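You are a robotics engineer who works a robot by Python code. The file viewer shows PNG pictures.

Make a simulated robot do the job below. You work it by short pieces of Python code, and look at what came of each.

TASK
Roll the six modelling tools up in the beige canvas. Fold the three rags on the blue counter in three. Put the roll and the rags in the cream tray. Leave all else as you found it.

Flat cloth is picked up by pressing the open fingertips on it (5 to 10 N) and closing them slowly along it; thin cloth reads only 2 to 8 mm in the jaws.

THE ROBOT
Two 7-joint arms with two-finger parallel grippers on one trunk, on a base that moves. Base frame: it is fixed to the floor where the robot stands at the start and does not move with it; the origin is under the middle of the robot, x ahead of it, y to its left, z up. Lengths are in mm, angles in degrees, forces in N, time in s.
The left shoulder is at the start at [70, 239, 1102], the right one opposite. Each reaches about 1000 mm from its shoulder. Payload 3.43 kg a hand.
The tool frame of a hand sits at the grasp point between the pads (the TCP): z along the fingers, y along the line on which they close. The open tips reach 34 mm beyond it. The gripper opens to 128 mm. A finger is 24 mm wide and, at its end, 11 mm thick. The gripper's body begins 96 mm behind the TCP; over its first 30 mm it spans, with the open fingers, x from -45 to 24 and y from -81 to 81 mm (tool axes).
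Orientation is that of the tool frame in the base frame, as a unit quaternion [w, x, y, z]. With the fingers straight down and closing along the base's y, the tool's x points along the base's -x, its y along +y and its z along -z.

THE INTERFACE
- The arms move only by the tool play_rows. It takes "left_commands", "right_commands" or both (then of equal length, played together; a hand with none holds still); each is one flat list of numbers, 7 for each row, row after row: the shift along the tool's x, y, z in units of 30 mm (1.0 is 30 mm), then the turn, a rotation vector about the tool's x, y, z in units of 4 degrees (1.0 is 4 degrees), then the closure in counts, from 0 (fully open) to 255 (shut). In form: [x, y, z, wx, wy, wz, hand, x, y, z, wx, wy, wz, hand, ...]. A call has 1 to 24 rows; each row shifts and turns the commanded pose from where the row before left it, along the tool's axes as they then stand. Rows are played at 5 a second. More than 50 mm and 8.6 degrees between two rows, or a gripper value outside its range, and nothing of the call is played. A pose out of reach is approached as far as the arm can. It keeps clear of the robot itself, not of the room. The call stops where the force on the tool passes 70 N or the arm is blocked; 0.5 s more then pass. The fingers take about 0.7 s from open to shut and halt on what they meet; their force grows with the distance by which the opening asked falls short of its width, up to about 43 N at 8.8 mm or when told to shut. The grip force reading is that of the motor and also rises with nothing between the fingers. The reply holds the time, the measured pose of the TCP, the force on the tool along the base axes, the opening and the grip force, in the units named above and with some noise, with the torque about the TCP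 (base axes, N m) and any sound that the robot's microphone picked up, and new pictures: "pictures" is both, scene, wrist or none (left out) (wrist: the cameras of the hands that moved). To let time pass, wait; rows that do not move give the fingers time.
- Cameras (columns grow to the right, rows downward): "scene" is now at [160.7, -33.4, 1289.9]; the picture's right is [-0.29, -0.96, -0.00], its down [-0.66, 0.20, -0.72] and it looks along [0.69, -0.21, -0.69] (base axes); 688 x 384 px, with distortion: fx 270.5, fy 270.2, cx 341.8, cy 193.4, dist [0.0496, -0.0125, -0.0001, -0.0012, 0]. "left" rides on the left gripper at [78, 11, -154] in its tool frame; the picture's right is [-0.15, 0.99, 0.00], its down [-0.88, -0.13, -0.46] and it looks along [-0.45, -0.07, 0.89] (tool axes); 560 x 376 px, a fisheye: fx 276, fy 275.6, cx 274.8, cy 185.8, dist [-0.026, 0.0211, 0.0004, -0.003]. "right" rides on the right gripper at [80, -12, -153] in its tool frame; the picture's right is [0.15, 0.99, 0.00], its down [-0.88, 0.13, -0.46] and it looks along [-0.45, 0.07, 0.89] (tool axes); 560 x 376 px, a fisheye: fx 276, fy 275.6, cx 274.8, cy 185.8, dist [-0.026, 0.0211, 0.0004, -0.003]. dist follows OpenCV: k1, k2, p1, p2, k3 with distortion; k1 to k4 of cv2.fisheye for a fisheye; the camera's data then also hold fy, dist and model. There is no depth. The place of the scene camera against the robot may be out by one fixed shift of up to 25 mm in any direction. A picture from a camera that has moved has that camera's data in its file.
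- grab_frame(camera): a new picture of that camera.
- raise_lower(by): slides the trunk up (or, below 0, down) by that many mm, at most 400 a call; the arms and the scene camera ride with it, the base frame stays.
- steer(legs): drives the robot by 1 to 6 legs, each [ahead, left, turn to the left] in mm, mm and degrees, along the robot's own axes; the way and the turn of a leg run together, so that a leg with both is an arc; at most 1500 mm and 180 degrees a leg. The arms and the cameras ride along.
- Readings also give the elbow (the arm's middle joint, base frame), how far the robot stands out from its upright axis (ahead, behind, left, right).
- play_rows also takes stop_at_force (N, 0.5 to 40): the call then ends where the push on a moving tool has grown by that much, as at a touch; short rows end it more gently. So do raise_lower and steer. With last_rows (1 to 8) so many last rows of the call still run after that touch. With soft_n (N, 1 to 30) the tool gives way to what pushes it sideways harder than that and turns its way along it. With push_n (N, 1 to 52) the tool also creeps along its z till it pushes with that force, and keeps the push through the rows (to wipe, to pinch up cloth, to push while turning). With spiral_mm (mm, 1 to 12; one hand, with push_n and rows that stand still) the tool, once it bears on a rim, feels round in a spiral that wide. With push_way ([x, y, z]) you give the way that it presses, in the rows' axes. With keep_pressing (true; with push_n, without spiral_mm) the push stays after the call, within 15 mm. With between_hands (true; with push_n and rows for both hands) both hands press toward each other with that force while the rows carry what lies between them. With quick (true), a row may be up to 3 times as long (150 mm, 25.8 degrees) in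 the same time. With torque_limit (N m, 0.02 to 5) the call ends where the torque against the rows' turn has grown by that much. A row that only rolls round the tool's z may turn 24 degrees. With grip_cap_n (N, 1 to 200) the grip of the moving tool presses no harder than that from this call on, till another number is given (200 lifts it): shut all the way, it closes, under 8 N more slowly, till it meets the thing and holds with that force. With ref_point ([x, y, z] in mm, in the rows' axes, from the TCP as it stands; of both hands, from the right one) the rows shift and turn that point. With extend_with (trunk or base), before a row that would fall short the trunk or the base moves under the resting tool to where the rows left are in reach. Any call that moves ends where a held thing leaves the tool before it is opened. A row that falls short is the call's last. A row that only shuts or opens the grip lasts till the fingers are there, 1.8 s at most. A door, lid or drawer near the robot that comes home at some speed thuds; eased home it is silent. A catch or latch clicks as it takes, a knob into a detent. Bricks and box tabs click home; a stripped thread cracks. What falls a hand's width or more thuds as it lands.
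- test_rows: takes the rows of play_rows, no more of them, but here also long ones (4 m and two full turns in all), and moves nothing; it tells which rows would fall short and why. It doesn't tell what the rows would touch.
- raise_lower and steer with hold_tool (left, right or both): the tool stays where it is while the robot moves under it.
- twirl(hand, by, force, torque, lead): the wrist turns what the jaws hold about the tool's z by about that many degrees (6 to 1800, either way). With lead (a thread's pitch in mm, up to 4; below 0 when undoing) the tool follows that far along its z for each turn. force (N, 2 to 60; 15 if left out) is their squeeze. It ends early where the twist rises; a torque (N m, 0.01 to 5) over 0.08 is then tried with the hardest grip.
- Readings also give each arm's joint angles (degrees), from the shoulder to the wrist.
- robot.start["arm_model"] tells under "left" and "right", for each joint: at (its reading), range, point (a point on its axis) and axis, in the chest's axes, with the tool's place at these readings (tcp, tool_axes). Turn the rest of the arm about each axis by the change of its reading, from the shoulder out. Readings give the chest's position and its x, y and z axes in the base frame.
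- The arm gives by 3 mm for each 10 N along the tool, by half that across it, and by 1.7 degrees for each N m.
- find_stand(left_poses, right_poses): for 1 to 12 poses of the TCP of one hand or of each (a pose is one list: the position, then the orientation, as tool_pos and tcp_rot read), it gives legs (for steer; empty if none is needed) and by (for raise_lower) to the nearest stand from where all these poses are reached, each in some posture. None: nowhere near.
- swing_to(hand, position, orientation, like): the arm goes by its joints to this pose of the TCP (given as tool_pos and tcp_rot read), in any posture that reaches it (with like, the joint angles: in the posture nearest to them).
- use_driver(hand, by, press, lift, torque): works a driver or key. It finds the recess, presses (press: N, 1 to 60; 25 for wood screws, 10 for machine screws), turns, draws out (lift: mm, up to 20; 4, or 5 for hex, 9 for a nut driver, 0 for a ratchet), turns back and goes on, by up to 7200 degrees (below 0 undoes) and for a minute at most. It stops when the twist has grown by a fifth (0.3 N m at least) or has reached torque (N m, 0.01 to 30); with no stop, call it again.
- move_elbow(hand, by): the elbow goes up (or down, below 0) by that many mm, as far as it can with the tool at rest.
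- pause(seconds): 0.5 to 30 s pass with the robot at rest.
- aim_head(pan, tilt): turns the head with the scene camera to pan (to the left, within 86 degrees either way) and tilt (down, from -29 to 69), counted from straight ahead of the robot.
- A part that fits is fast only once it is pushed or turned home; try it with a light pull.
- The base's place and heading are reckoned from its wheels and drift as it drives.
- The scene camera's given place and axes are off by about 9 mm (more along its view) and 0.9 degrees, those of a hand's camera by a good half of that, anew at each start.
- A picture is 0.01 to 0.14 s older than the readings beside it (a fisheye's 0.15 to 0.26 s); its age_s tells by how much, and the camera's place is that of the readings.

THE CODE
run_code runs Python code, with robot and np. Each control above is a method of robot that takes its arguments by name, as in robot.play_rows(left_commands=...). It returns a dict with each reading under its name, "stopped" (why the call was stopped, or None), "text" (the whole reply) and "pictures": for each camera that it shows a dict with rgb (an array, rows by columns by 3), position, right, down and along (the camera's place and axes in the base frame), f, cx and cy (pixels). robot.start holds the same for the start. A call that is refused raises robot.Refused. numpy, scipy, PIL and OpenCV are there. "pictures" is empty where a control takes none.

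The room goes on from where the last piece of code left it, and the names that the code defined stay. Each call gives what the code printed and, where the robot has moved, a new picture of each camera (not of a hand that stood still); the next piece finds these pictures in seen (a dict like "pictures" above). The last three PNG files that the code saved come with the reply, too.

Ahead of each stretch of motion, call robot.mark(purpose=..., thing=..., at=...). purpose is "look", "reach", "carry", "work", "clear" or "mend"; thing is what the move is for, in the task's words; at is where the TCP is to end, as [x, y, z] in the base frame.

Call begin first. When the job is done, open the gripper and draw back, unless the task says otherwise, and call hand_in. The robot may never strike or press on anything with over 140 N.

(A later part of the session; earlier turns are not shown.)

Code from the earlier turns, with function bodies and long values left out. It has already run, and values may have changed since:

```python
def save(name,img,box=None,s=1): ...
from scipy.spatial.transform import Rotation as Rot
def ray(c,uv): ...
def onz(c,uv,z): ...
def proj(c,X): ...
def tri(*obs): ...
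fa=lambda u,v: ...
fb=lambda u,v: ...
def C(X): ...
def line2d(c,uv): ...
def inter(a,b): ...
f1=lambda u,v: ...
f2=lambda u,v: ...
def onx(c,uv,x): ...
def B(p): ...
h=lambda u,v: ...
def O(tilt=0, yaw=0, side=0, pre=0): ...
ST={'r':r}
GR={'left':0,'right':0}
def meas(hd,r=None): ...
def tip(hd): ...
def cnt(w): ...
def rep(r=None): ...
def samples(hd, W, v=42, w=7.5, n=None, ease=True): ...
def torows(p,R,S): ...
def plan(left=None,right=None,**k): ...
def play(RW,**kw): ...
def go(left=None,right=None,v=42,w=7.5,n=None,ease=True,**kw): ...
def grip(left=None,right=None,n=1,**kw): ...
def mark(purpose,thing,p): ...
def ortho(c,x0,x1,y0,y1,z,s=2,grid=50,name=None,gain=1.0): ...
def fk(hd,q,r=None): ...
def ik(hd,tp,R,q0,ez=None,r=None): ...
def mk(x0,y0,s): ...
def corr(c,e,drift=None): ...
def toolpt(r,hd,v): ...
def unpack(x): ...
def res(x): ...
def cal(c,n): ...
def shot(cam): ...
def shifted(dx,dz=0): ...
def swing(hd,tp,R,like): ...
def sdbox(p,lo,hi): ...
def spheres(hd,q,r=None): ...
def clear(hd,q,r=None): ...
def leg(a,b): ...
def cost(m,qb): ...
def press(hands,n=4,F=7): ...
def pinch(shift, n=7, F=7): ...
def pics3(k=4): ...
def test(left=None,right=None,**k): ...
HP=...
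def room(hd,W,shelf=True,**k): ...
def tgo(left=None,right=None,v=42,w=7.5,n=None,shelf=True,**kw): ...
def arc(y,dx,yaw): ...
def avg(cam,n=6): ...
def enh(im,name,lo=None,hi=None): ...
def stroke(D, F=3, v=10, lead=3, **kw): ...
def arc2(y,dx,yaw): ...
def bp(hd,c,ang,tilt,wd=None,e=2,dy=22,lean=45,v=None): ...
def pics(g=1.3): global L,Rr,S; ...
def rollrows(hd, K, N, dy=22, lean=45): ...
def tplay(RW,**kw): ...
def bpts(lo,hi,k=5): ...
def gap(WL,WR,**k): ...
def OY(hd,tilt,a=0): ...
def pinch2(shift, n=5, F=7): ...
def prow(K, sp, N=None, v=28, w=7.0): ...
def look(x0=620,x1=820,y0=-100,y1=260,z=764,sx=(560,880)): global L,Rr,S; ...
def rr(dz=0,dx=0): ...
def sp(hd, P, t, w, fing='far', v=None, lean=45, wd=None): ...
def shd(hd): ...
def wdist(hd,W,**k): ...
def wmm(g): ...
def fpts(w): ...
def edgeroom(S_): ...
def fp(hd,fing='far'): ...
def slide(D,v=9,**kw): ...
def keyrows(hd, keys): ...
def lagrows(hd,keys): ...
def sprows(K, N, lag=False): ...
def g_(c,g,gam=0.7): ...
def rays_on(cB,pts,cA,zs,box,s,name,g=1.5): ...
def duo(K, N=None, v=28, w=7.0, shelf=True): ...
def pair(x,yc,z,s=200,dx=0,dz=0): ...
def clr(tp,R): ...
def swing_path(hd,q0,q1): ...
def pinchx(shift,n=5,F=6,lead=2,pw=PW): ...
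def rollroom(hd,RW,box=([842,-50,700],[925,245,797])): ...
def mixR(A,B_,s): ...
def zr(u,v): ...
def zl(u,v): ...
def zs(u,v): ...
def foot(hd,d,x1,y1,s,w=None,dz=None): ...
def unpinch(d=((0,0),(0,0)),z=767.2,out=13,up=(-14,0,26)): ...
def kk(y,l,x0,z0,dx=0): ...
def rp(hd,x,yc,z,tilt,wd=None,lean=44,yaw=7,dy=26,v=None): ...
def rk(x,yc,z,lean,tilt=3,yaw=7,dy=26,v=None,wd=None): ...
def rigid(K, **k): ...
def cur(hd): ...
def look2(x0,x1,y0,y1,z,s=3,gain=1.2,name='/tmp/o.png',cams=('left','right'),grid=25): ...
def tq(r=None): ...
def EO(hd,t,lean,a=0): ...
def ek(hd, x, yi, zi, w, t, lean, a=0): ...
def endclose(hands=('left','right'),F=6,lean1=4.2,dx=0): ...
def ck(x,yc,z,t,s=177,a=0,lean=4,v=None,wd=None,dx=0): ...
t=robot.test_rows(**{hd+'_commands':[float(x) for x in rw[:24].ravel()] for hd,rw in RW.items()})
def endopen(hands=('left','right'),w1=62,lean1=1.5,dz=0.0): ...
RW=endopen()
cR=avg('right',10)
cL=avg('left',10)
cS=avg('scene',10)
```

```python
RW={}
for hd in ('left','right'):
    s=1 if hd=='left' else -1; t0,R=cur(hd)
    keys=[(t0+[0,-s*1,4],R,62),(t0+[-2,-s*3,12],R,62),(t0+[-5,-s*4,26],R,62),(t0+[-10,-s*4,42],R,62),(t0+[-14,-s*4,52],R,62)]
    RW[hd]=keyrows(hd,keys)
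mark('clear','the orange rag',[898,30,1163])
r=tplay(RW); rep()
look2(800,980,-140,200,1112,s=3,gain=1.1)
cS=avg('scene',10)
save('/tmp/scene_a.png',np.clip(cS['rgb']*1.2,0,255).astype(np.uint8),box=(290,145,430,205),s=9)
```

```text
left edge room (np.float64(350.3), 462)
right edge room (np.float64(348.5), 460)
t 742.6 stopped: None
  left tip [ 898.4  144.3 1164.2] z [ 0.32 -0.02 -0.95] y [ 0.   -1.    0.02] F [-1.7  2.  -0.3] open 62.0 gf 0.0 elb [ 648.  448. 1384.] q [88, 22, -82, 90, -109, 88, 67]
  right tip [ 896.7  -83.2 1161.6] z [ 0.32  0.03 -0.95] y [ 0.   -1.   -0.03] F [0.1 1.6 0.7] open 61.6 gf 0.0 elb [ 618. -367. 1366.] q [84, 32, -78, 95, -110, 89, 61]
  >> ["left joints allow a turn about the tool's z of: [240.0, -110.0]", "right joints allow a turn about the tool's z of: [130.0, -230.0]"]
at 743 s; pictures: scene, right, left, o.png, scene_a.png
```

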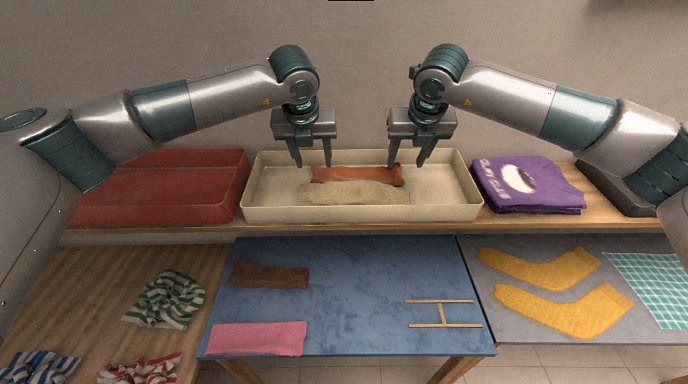

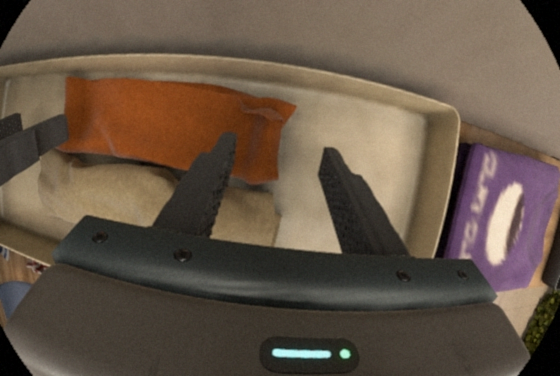

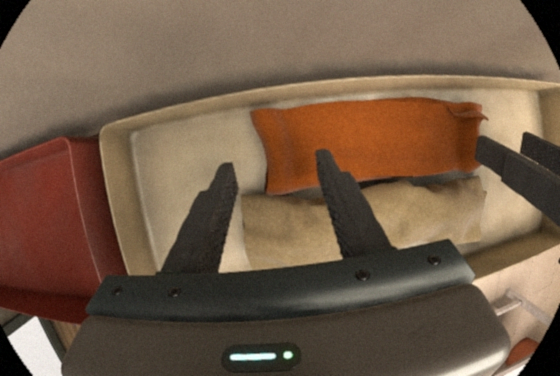

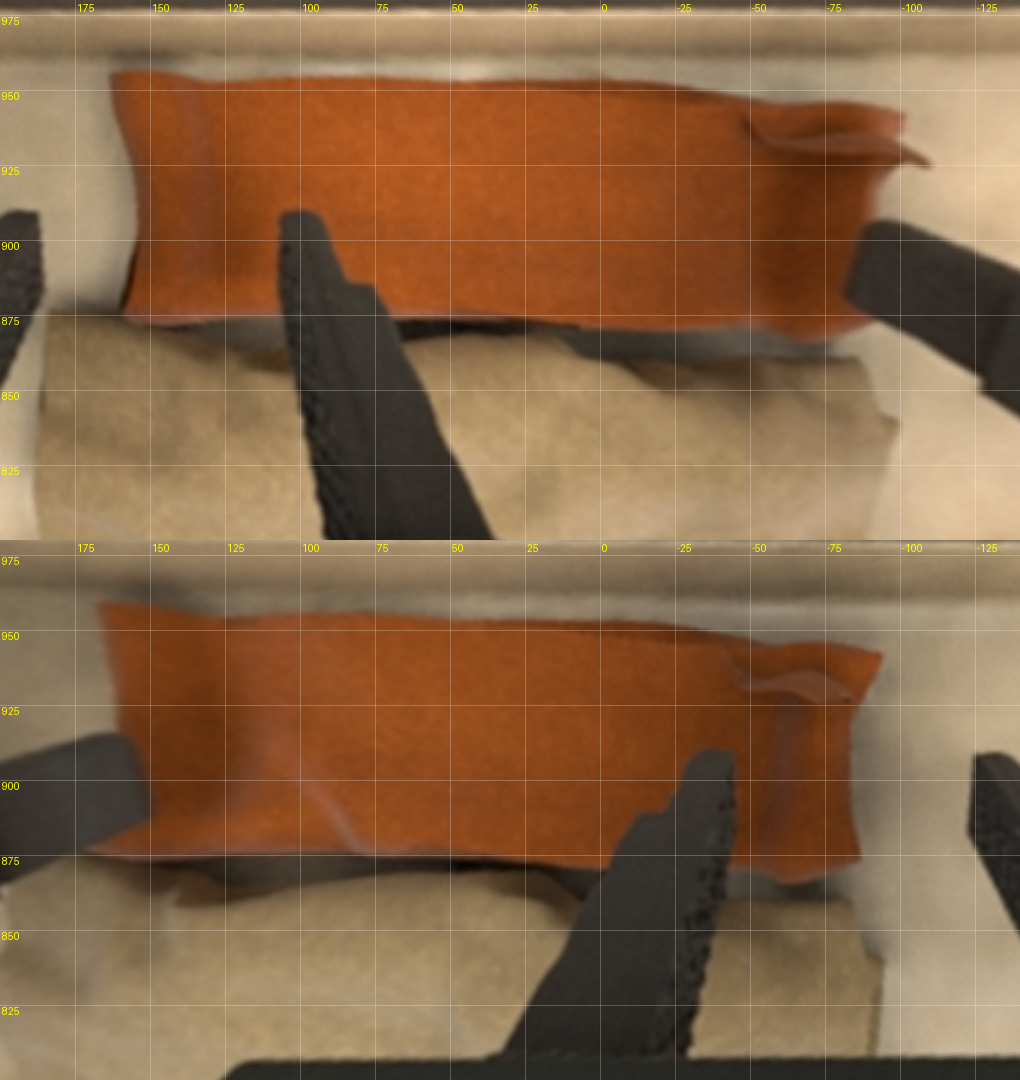

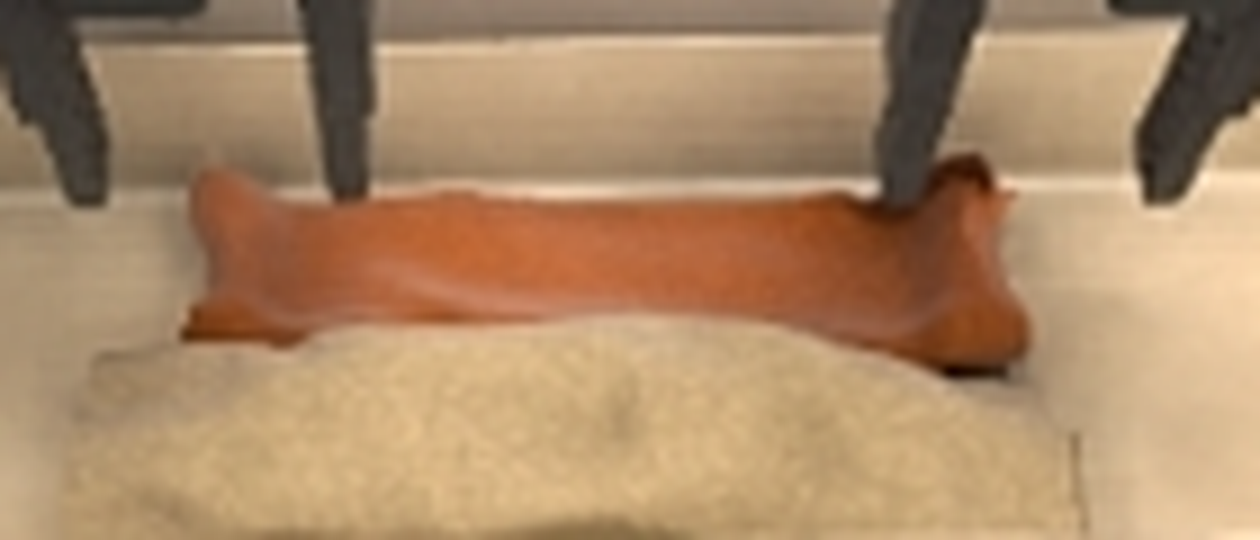

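```python
def fk_(x,yl,yr,z,t=19,w=62,v=None,lean=0):
    return ((x,yl+w/2,z),(x,yr-w/2,z),(EO('left',t,lean),EO('right',t,lean)),v,w)
K=[fk_(913,101,-37,1135,v=16),fk_(917,101,-38,1114,v=9),fk_(917,108,-45,1112,v=6),fk_(917,160,-98,1112,v=8),fk_(917,176,-114,1114,v=9),fk_(910,178,-116,1140,v=14),fk_(898,170,-108,1168,v=16)]
RW=duo(K,v=10,w=4,shelf=False)
mark('work','the orange rag',[917,31,1112])
r=tplay(RW); rep()
look2(800,980,-140,200,1112,s=3,gain=1.1)
cS=avg('scene',10)
save('/tmp/scene_a.png',np.clip(cS['rgb']*1.2,0,255).astype(np.uint8),box=(290,145,430,205),s=9)
```

```text
left shelf 55 edge (np.float64(347.4), 459) wrist dist 580
right shelf 55 edge (np.float64(347.4), 459) wrist dist 569
20 rows; gap 38 spacing 200 356
t 747.7 stopped: None
  left tip [ 898.1  200.8 1167.7] z [ 0.33 -0.   -0.94] y [-0. -1.  0.] F [-1.1  1.9 -0.3] open 62.0 gf 0.1 elb [ 631.  491. 1385.] q [88, 29, -82, 94, -109, 88, 64]
  right tip [ 897.6 -138.6 1168.3] z [ 0.32 -0.   -0.95] y [ 0. -1.  0.] F [0.2 1.3 1.4] open 61.6 gf 0.1 elb [ 598. -402. 1373.] q [85, 38, -78, 96, -109, 89, 56]
  >> ["left joints allow a turn about the tool's z of: [240.0, -120.0]", "right joints allow a turn about the tool's z of: [120.0, -230.0]"]
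at 748 s; pictures: scene, right, left, o.png, scene_a.png
```

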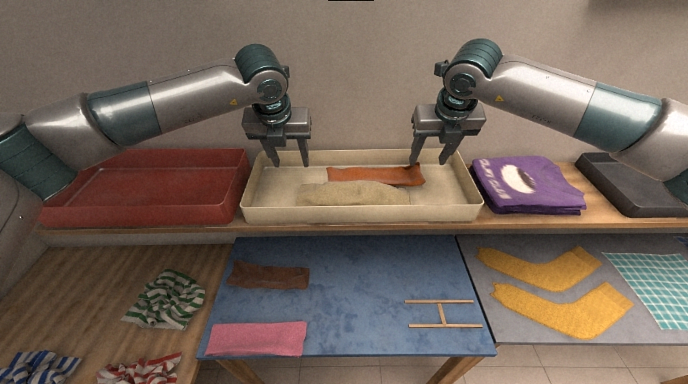

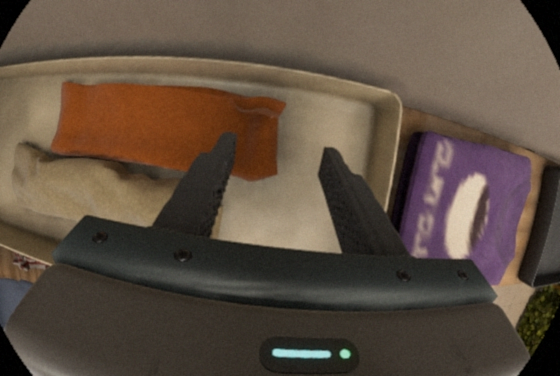

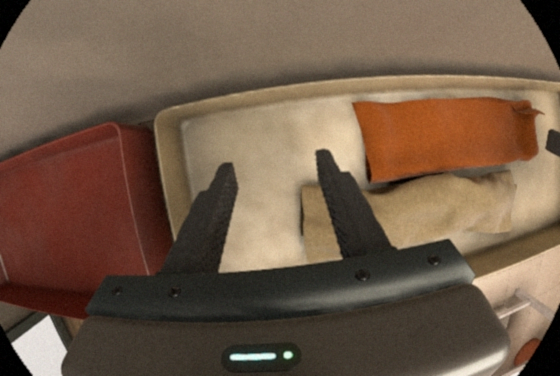

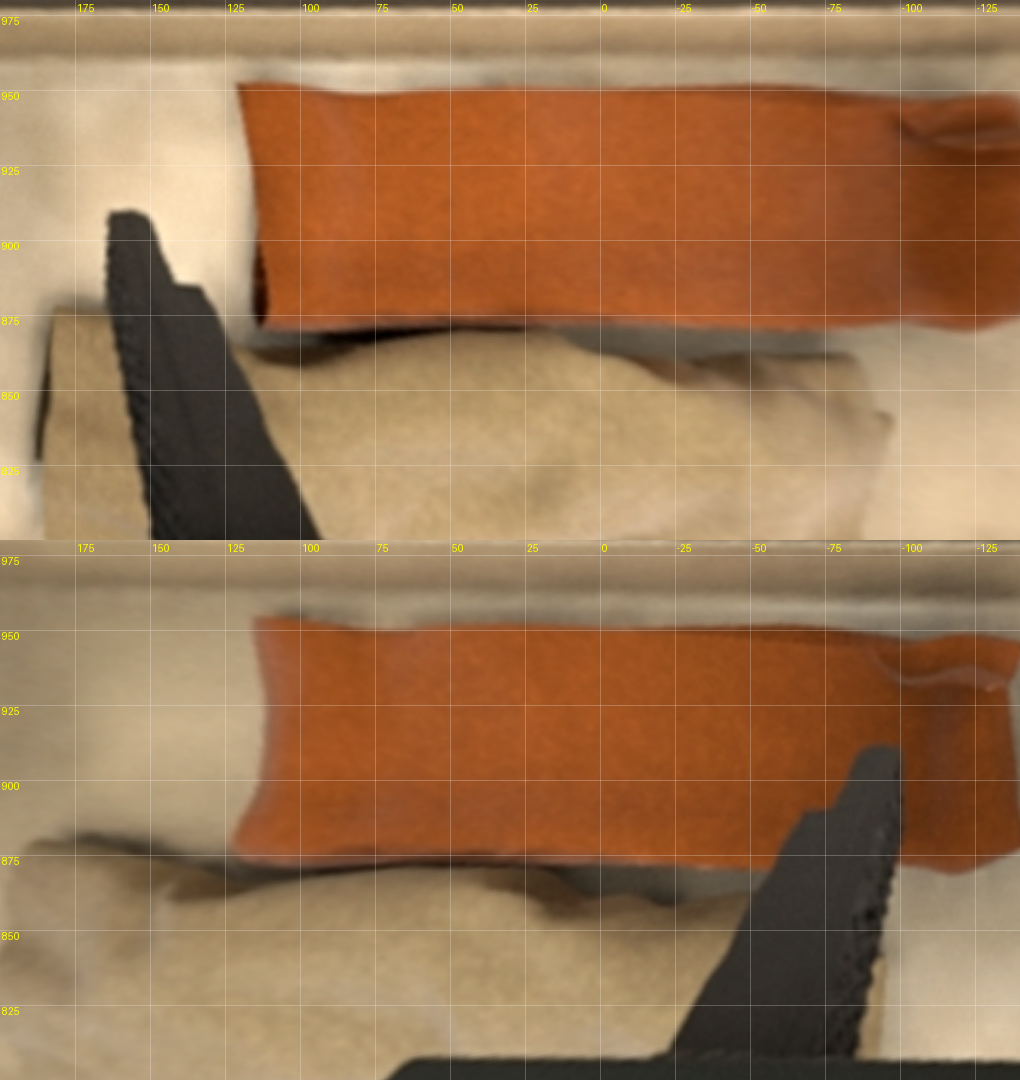

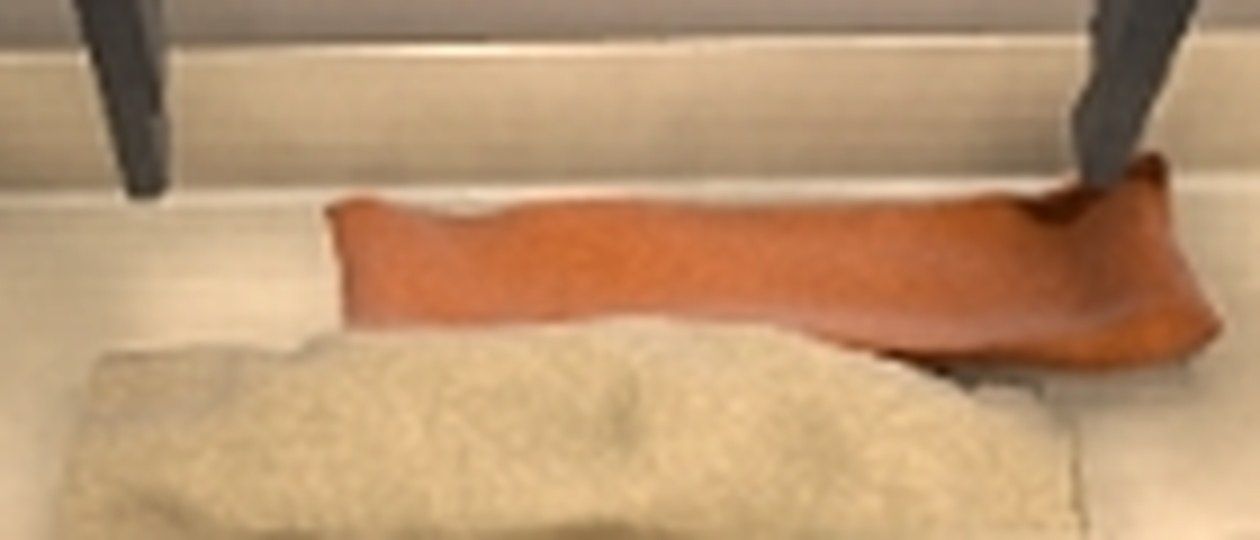

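```python
cR=avg('right',10); cL=avg('left',10); cS=avg('scene',10)
save('/tmp/right_a.png',np.clip(cR['rgb']*1.7,0,255).astype(np.uint8),box=(180,70,320,200),s=7)
save('/tmp/left_a.png',np.clip(cL['rgb']*1.4,0,255).astype(np.uint8),box=(460,85,560,185),s=9)
save('/tmp/scene_a.png',np.clip(cS['rgb']*1.2,0,255).astype(np.uint8),box=(380,150,440,200),s=16)
print(C(tri((cL,(543,114)),(cR,(273,110)))[0]))
```

```text
[ 930.5 -129.9 1142.4]
at 748 s; pictures: right_a.png, left_a.png, scene_a.png
```

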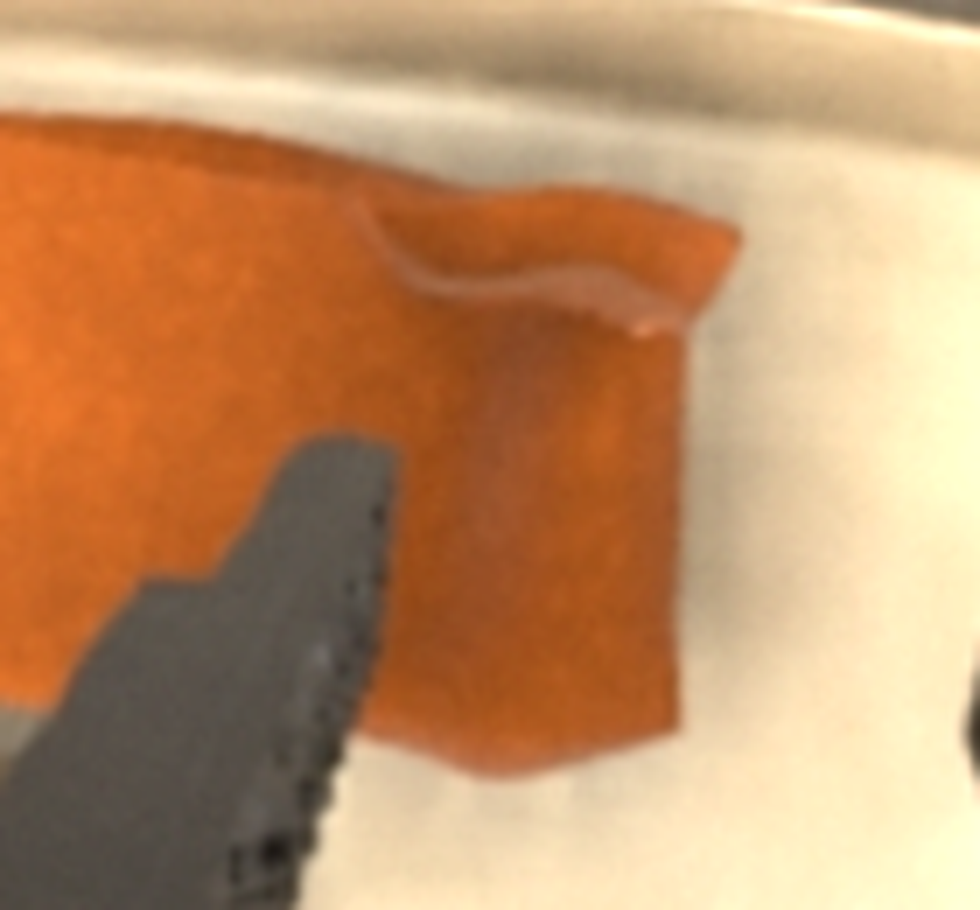

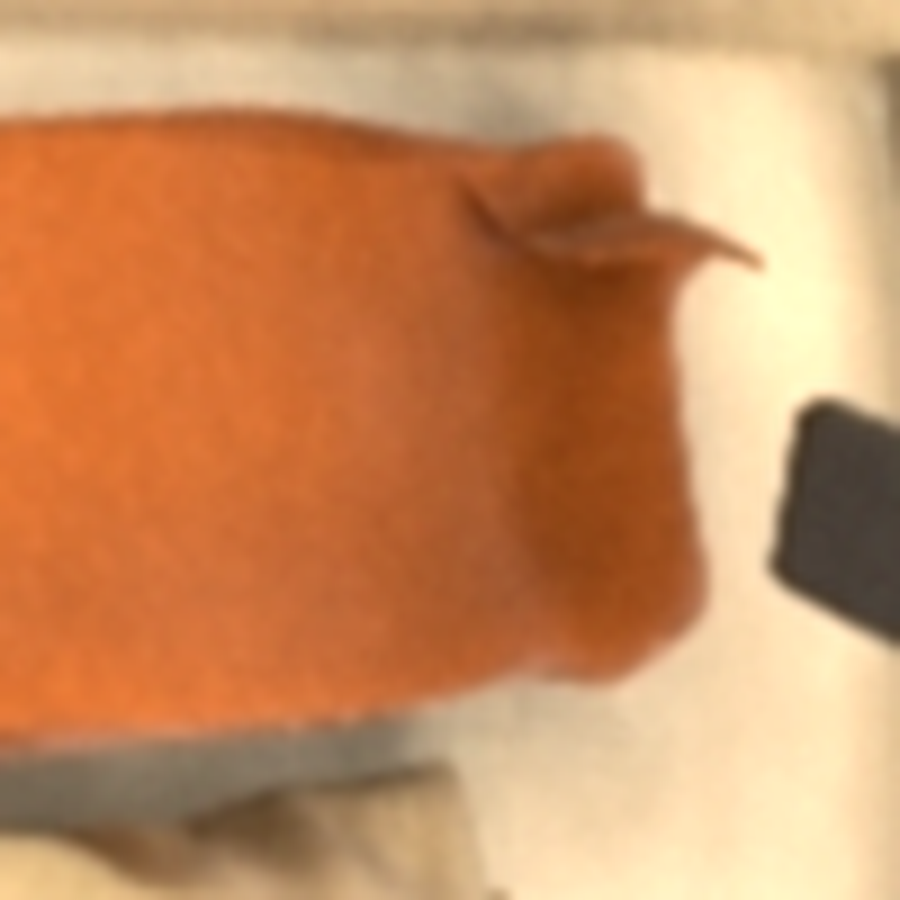

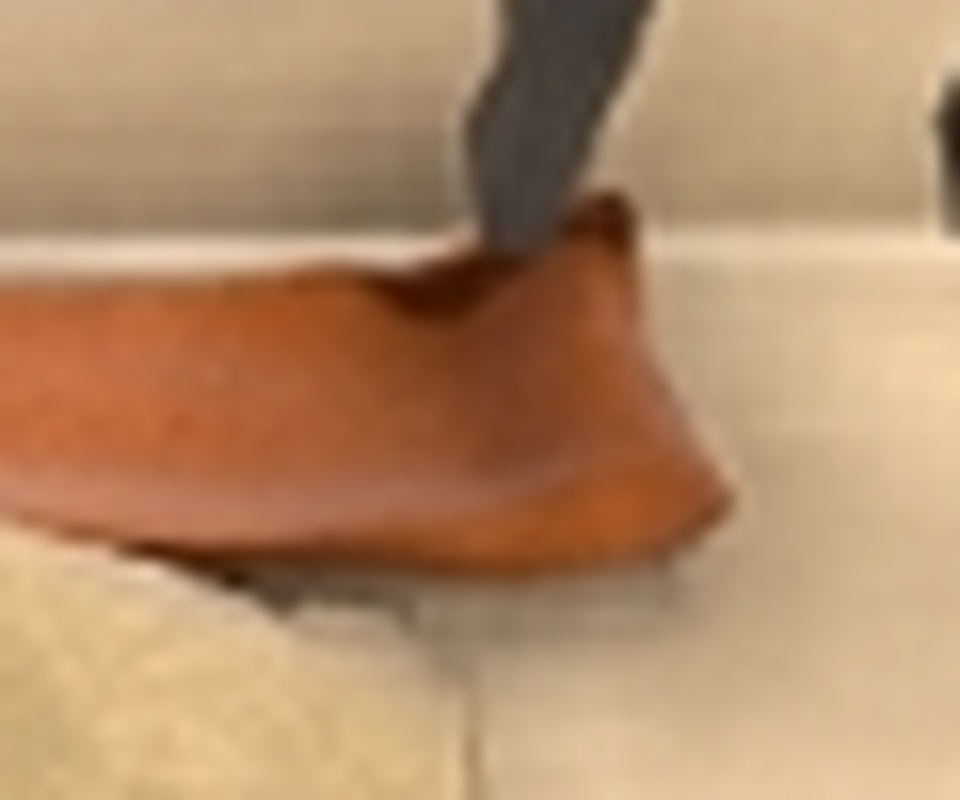

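```python
R=EO('right',22,0)
keys=[((899,-133,1164),EO('right',20,0),36),((901,-127,1152),R,14),((903,-124,1140),R,12),((906,-124,1130),R,12),((912,-124,1123),R,12),((919,-124,1118),R,12),((924,-124,1114.5),R,12),((925,-124,1112),R,12),((925,-124,1111),R,12),((925,-124,1111),R,12),((925,-124,1111),R,12),((925,-124,1119),R,12),((921,-122,1136),R,12),((910,-116,1160),R,12),((898,-108,1178),R,12)]
print(max((np.array(k[0])-k[1].apply([0,0,34])+k[1].apply(HP))[:,0].max() for k in keys))
mark('work','the orange rag',[925,-124,1111])
r=tplay({'right':keyrows('right',keys)}); rep()
cR=avg('right',10); cL=avg('left',10); cS=avg('scene',10)
save('/tmp/right_a.png',np.clip(cR['rgb']*1.7,0,255).astype(np.uint8),box=(200,60,360,190),s=6)
save('/tmp/left_a.png',np.clip(cL['rgb']*1.4,0,255).astype(np.uint8),box=(460,85,560,185),s=9)
save('/tmp/scene_a.png',np.clip(cS['rgb']*1.2,0,255).astype(np.uint8),box=(300,145,440,205),s=9)
```

```text
957.1914227330899
right edge room (np.float64(345.9), 454)
t 751.3 stopped: None
  left tip [ 898.1  200.5 1167.7] z [ 0.33 -0.   -0.94] y [-0. -1.  0.] F [-0.6  1.3  0.3] open 62.0 gf 0.1 elb [ 631.  491. 1385.] q [88, 29, -82, 94, -109, 89, 64]
  right tip [ 898.5 -107.5 1177.6] z [ 0.38 -0.   -0.93] y [-0. -1. -0.] F [-0.1  1.5  0.9] open 11.7 gf 0.2 elb [ 608. -387. 1373.] q [85, 35, -77, 98, -112, 90, 61]
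  >> ["right joints allow a turn about the tool's z of: [130.0, -230.0]"]
at 751 s; pictures: scene, right, right_a.png, left_a.png, scene_a.png
```

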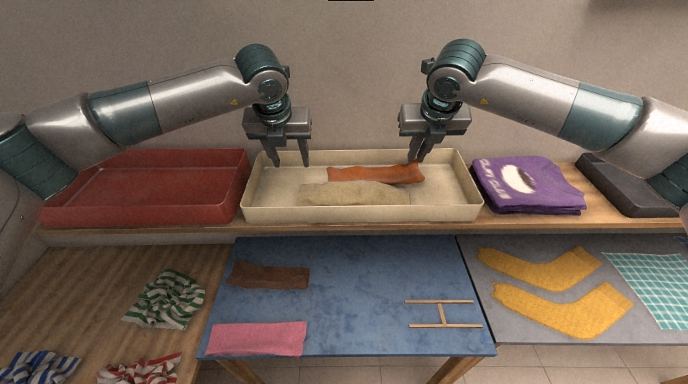

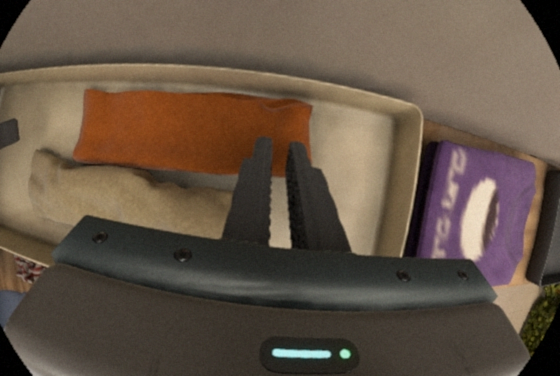

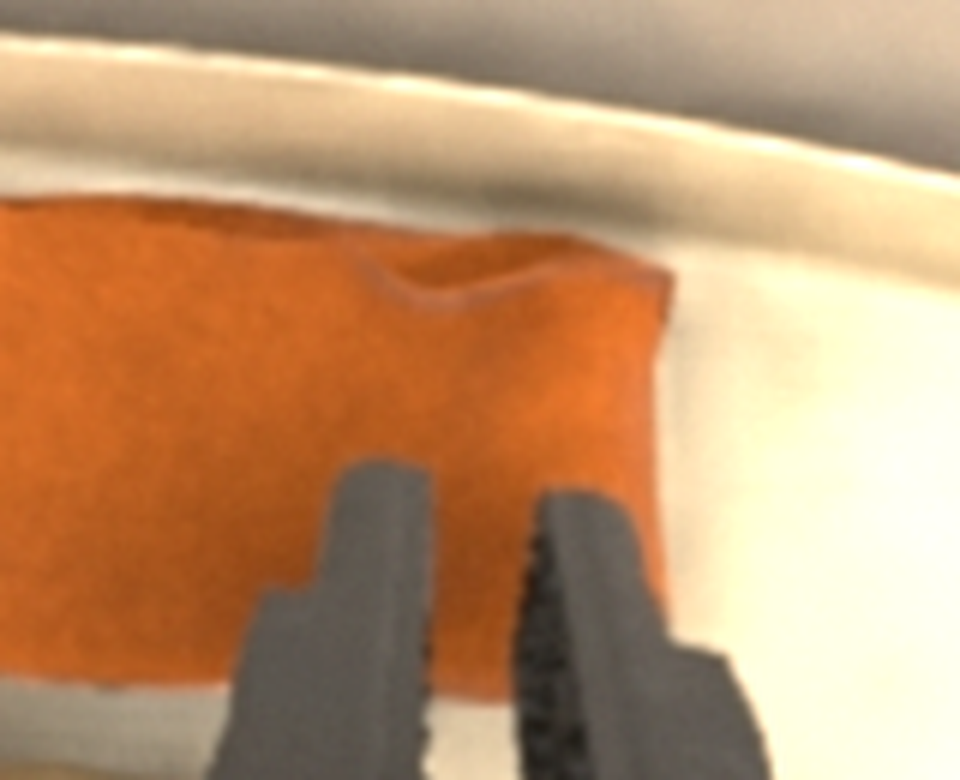

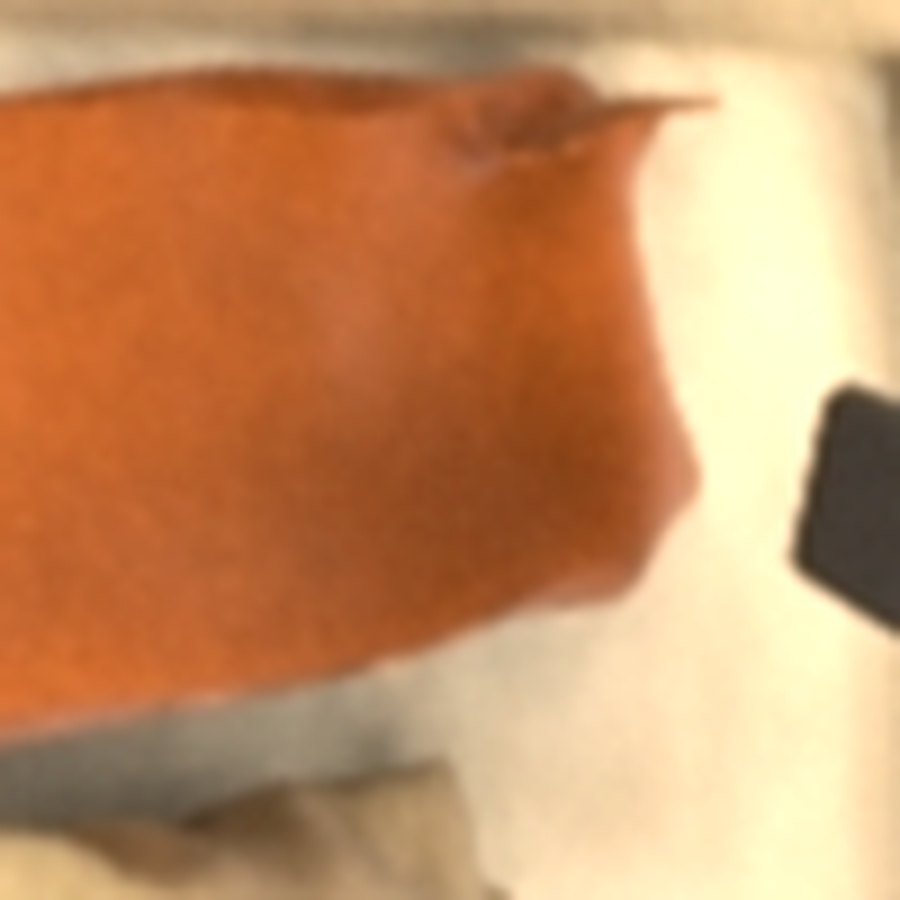

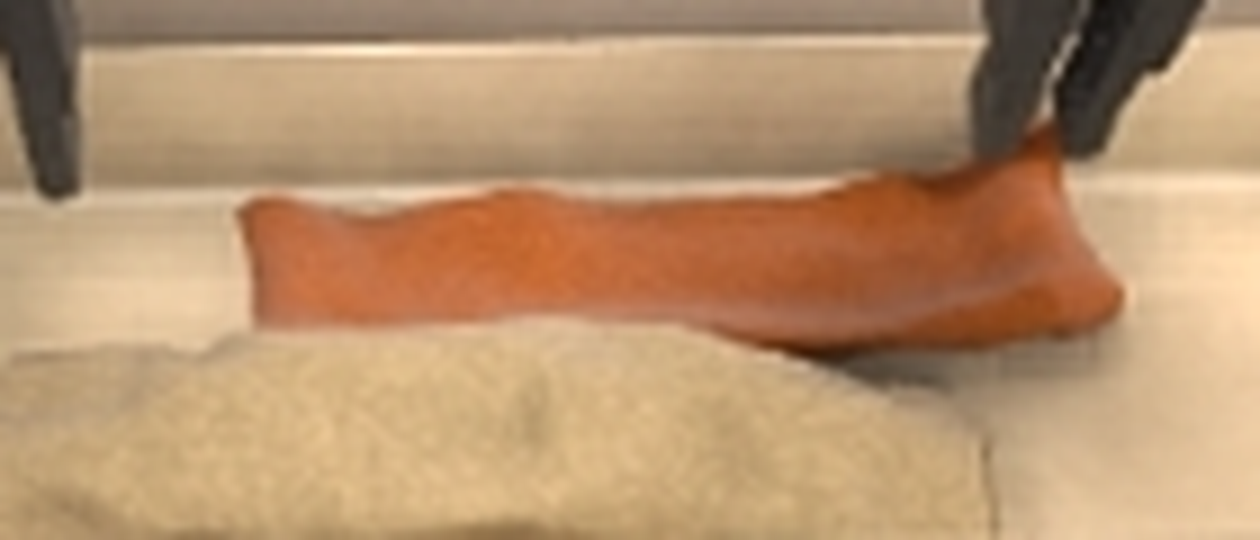

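```python
def two(L,R_,tl,tr=None,a=0,lean=0,v=None,w=None):
    return (L,R_,(EO('left',tl,lean,a),EO('right',tr if tr is not None else tl,lean,a)),v,w)
K=[two((850,195,1205),(850,-60,1208),25,v=32,w=60),two((770,195,1212),(770,-30,1212),29,v=38),two((708,210,1180),(708,-10,1180),29,v=38),
   two((694,290,1040),(692,70,1040),25,a=-2,v=42),two((700,400,895),(690,180,895),26,a=-4,lean=1,v=42),two((765,428,822),(742,210,822),26,a=-5,lean=2,v=34),two((815,432,797),(791,213,797),25,a=-6,lean=2,v=24,w=60)]
RW=duo(K,v=40,w=5)
t=robot.test_rows(**{hd+'_commands':[float(x) for x in rw[:24].ravel()] for hd,rw in RW.items()}); print(t['text'][:400])
for hd,i in (('left',0),('right',1)):
    qs=np.array(ST['r'][hd+'_joint angles'])
    for k in K:
        s=ik(hd,k[i],k[2][i],qs); qs=s[0]; print(hd,s,clr(k[i],k[2][i]))
```

```text
left shelf -17 edge (np.float64(29.9), 134) wrist dist 342
Traceback (most recent call last):
  File "code240", line 5, in <module>
    RW=duo(K,v=40,w=5)
  File "code135", line 19, in duo
    print(hd,'shelf',round(m),'edge',edgeroom(out),'wrist dist',round(min(np.linalg.norm(p+R.apply([0,0,-236])-shd(hd)) for p,R,g in out))); assert m>-1 or not shelf
                                                                                                                                                    ^^^^^^^^^^^^^^^^^
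AssertionError
at 751 s; pictures: none, as the robot has not moved
```

```python
K=[two((850,195,1205),(850,-60,1208),25,v=32,w=60),two((770,195,1215),(770,-30,1215),29,v=38),two((704,205,1182),(704,-10,1182),28,v=38),
   two((690,275,1030),(690,60,1030),24,a=-2,v=42),two((696,385,880),(688,168,880),26,a=-4,lean=1,v=42),two((752,425,815),(732,207,815),26,a=-5,lean=2,v=34),two((812,432,795),(788,213,795),25,a=-6,lean=2,v=24,w=60)]
for k in K: print(k[0],clr(k[0],k[2][0]),clr(k[1],k[2][1]))
RW=duo(K,v=40,w=5,shelf=False)
t=robot.test_rows(**{hd+'_commands':[float(x) for x in rw[:24].ravel()] for hd,rw in RW.items()}); print(t['text'][:400])
for hd,i in (('left',0),('right',1)):
    qs=np.array(ST['r'][hd+'_joint angles'])
    for k in K:
        s=ik(hd,k[i],k[2][i],qs); qs=s[0]; print(hd,s)
print(HP)
```

```text
(850, 195, 1205) (213, 139) (216, 142)
(770, 195, 1215) (233, 162) (233, 162)
(704, 205, 1182) (234, 164) (234, 164)
(690, 275, 1030) (127, 68) (127, 68)
(696, 385, 880) (95, 28) (103, 36)
(752, 425, 815) (40, 22) (61, 25)
(812, 432, 795) (-14, 42) (8, 42)
left shelf -14 edge (np.float64(27.9), 132) wrist dist 345
right shelf 8 edge (np.float64(27.9), 130) wrist dist 371
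22 rows; gap 50 spacing 212 294
every row is in reach
left (array([  90.,   31.,  -81.,  107., -112.,   92.,   74.]), np.float64(0.0), array([ 625.,  510., 1398.]), array([ 736.,  195., 1450.]))
left (array([  90.,   34.,  -81.,  125., -114.,   97.,   87.]), np.float64(0.0), array([ 614.,  529., 1402.]), array([ 639.,  195., 1451.]))
left (array([  87.,   36.,  -82.,  137., -115.,  100.,   97.]), np.float64(0.0), array([ 608.,  540., 1384.]), array([ 577.,  205., 1420.]))
left (array([  73.,   48.,  -93.,  135., -133.,   86.,   87.]), np.float64(0.0), array([ 536.,  613., 1303.]), array([ 580.,  279., 1277.]))
left (array([  59.,   60., -101.,  121., -152.,   58.,   78.]), np.float64(0.0), array([ 444.,  672., 1269.]), array([ 578.,  398., 1123.]))
left (array([  58.,   57., -103.,  102., -148.,   43.,   70.]), np.float64(0.0), array([ 459.,  657., 1253.]), array([ 635.,  444., 1057.]))
left (array([  61.,   51., -105.,   89., -137.,   36.,   60.]), np.float64(0.0), array([ 497.,  626., 1247.]), array([ 699.,  452., 1039.]))
right (array([  87.,   33.,  -77.,  108., -113.,   94.,   72.]), np.float64(0.0), array([ 619., -370., 1384.]), array([ 736.,  -60., 1453.]))
right (array([  87.,   32.,  -77.,  124., -115.,  101.,   87.]), np.float64(0.0), array([ 624., -362., 1386.]), array([ 639.,  -30., 1451.]))
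right (array([  84.,   28.,  -79.,  134., -116.,  106.,   99.]), np.float64(0.0), array([ 633., -339., 1364.]), array([ 577.,  -10., 1420.]))
right (array([  71.,   19.,  -91.,  124., -132.,  101.,  104.]), np.float64(0.0), array([ 636., -269., 1261.]), array([ 580.,   64., 1277.]))
right (array([  59.,    4., -101.,  101., -148.,   91.,  107.]), np.float64(0.0), array([ 609., -160., 1173.]), array([ 570.,  172., 1123.]))
right (array([  56.,   -2., -102.,   81., -150.,   79.,  102.]), np.float64(0.0), array([ 592., -115., 1152.]), array([ 613.,  209., 1058.]))
right (array([  56.,   -6., -100.,   67., -146.,   71.,   95.]), np.float64(0.0), array([ 590.,  -90., 1157.]), array([ 674.,  216., 1040.]))
[[ -45.  -81.  -96.]
 [ -45.  -81. -156.]
 [ -45.   81.  -96.]
 [ -45.   81. -156.]
 [  24.  -81.  -96.]
 [  24.  -81. -156.]
 [  24.   81.  -96.]
 [  24.   81. -156.]
 [ 103.  -35. -135.]
 [ 103.  -35. -180.]
 [ 103.   35. -135.]
 [ 103.   35. -180.]
 [ -90.  -22. -125.]
 [ -90.  -22. -170.]
 [ -90.   22. -125.]
 [ -90.   22. -170.]]
at 751 s; pictures: scene
```

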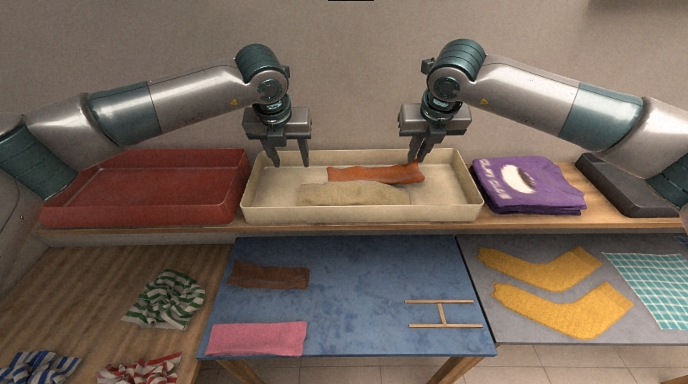

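```python
K[-2]=two((748,423,815),(732,207,815),27,26,a=-5,lean=2,v=34)
K[-1]=two((797,431,790),(778,213,790),27,25,a=-6,lean=2,v=24,w=60)
RW=duo(K,v=40,w=5)
mark('reach','the brown rag',[788,322,790])
r=tplay(RW); rep()
look2(730,890,160,490,766,s=3.4,gain=1.7)
```

```text
left shelf 11 edge (np.float64(22.6), 123) wrist dist 345
right shelf 19 edge (np.float64(22.9), 125) wrist dist 371
22 rows; gap 50 spacing 212 294
t 757.1 stopped: None
  left tip [796.8 431.8 790.1] z [ 0.45 -0.08 -0.89] y [-0.11 -0.99  0.04] F [-1.8  1.8  0.3] open 58.9 gf 0.1 elb [ 477.  636. 1240.] q [58, 53, -102, 92, -145, 36, 65]
  right tip [778.8 212.1 789.5] z [ 0.43 -0.01 -0.9 ] y [-0.1  -0.99 -0.03] F [-0.2  1.6  1.7] open 59.7 gf 0.1 elb [ 597.  -91. 1170.] q [59, -6, -106, 69, -144, 69, 100]
  >> ["left joints allow a turn about the tool's z of: [280.0, -190.0]", "right joints allow a turn about the tool's z of: [90.0, -290.0]"]
at 757 s; pictures: scene, right, left, o.png
```

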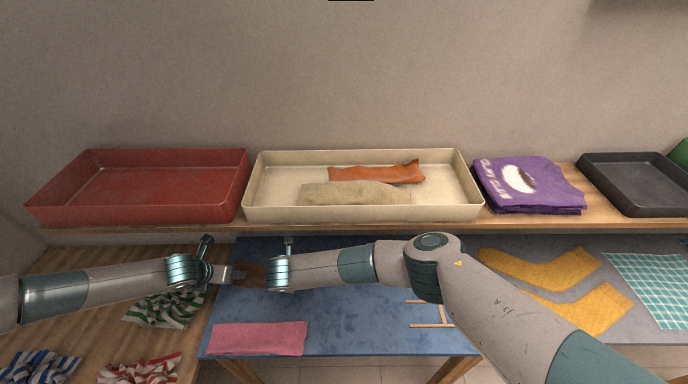

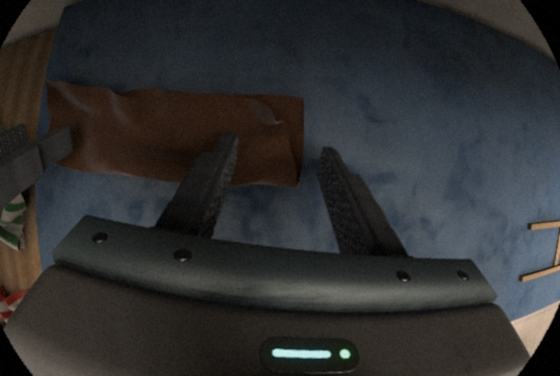

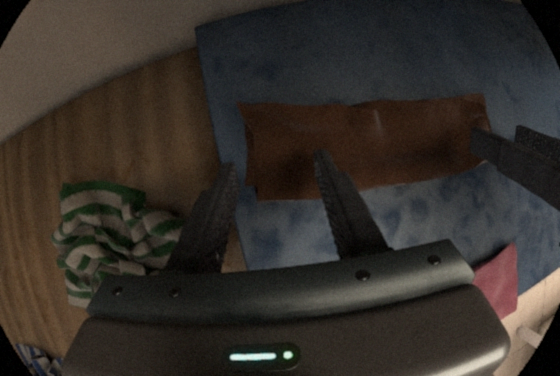

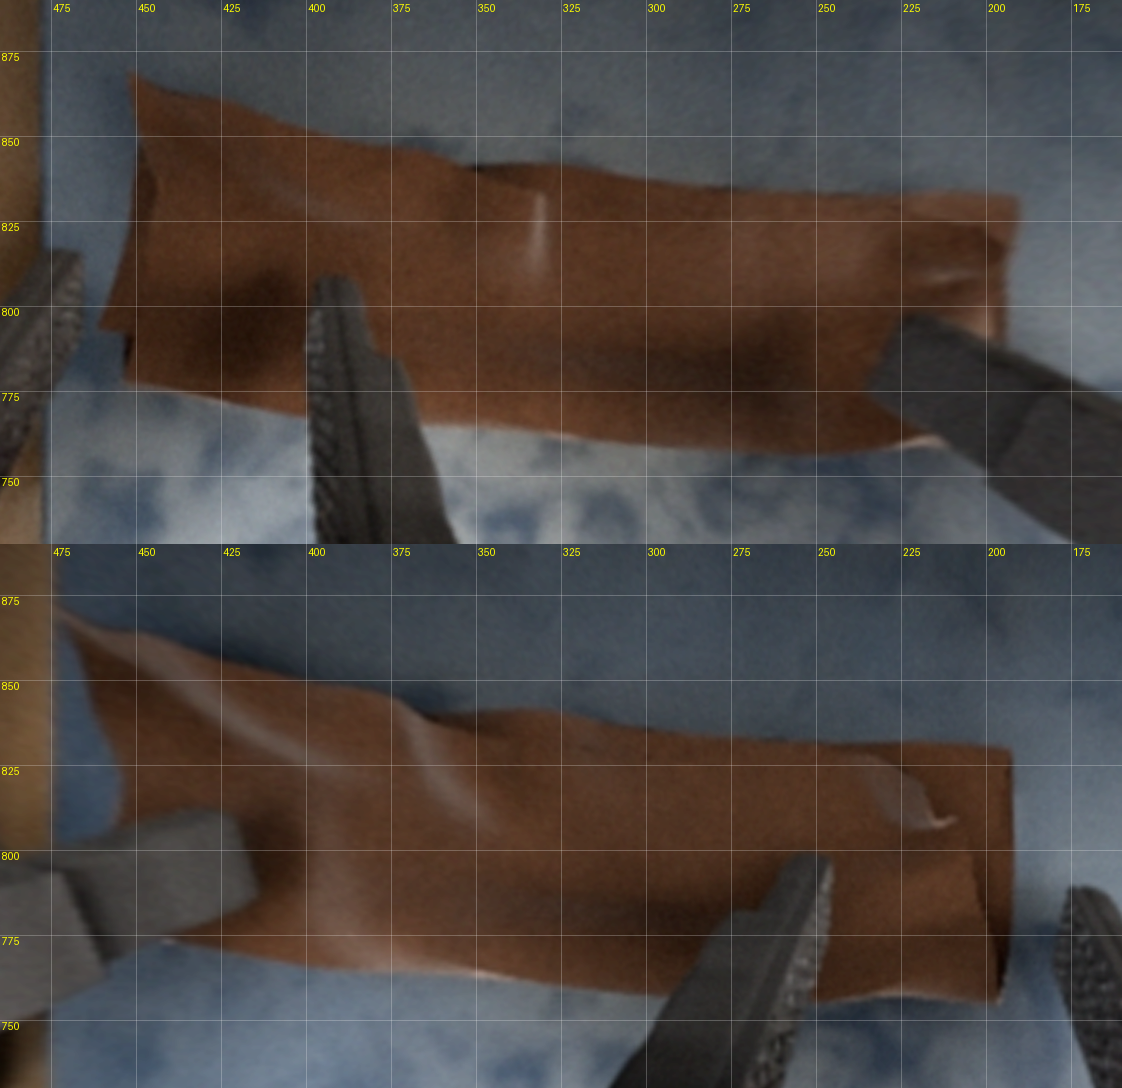

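```python
K=[two((812,433.5,784),(793,213,784),27,25,a=-6,lean=2,v=10,w=58.5),two((820,434,775),(798.5,213,775),27,25,a=-6,lean=2,v=8),two((820.5,434,768.5),(798.5,213,768),27,25,a=-6,lean=2,v=5)]
RW=duo(K,v=10,w=5)
mark('reach','the brown rag',[810,323,767])
r=tplay(RW)
r=play({hd:np.c_[np.zeros((5,6)),np.full(5,GR[hd])] for hd in ('left','right')},push_n=6); rep()
look2(730,890,160,490,766,s=3.4,gain=1.7)
```

```text
left shelf 2 edge (np.float64(1.1), 102) wrist dist 589
right shelf 9 edge (np.float64(0.9), 103) wrist dist 677
6 rows; gap 66 spacing 221 222
t 760.8 stopped: None
  left tip [822.4 432.8 767. ] z [ 0.44 -0.08 -0.89] y [-0.11 -0.99  0.04] F [-2.7  1.8  5. ] open 58.9 gf 0.1 elb [ 498.  614. 1230.] q [59, 48, -104, 84, -140, 32, 62]
  right tip [798.4 213.4 766.2] z [ 0.42 -0.01 -0.91] y [-0.1  -0.99 -0.04] F [-1.4  1.   5.2] open 59.7 gf 0.1 elb [ 588.  -74. 1162.] q [57, -8, -106, 60, -142, 64, 96]
  >> ["left joints allow a turn about the tool's z of: [280.0, -190.0]", "right joints allow a turn about the tool's z of: [90.0, -280.0]"]
at 761 s; pictures: scene, right, left, o.png
```

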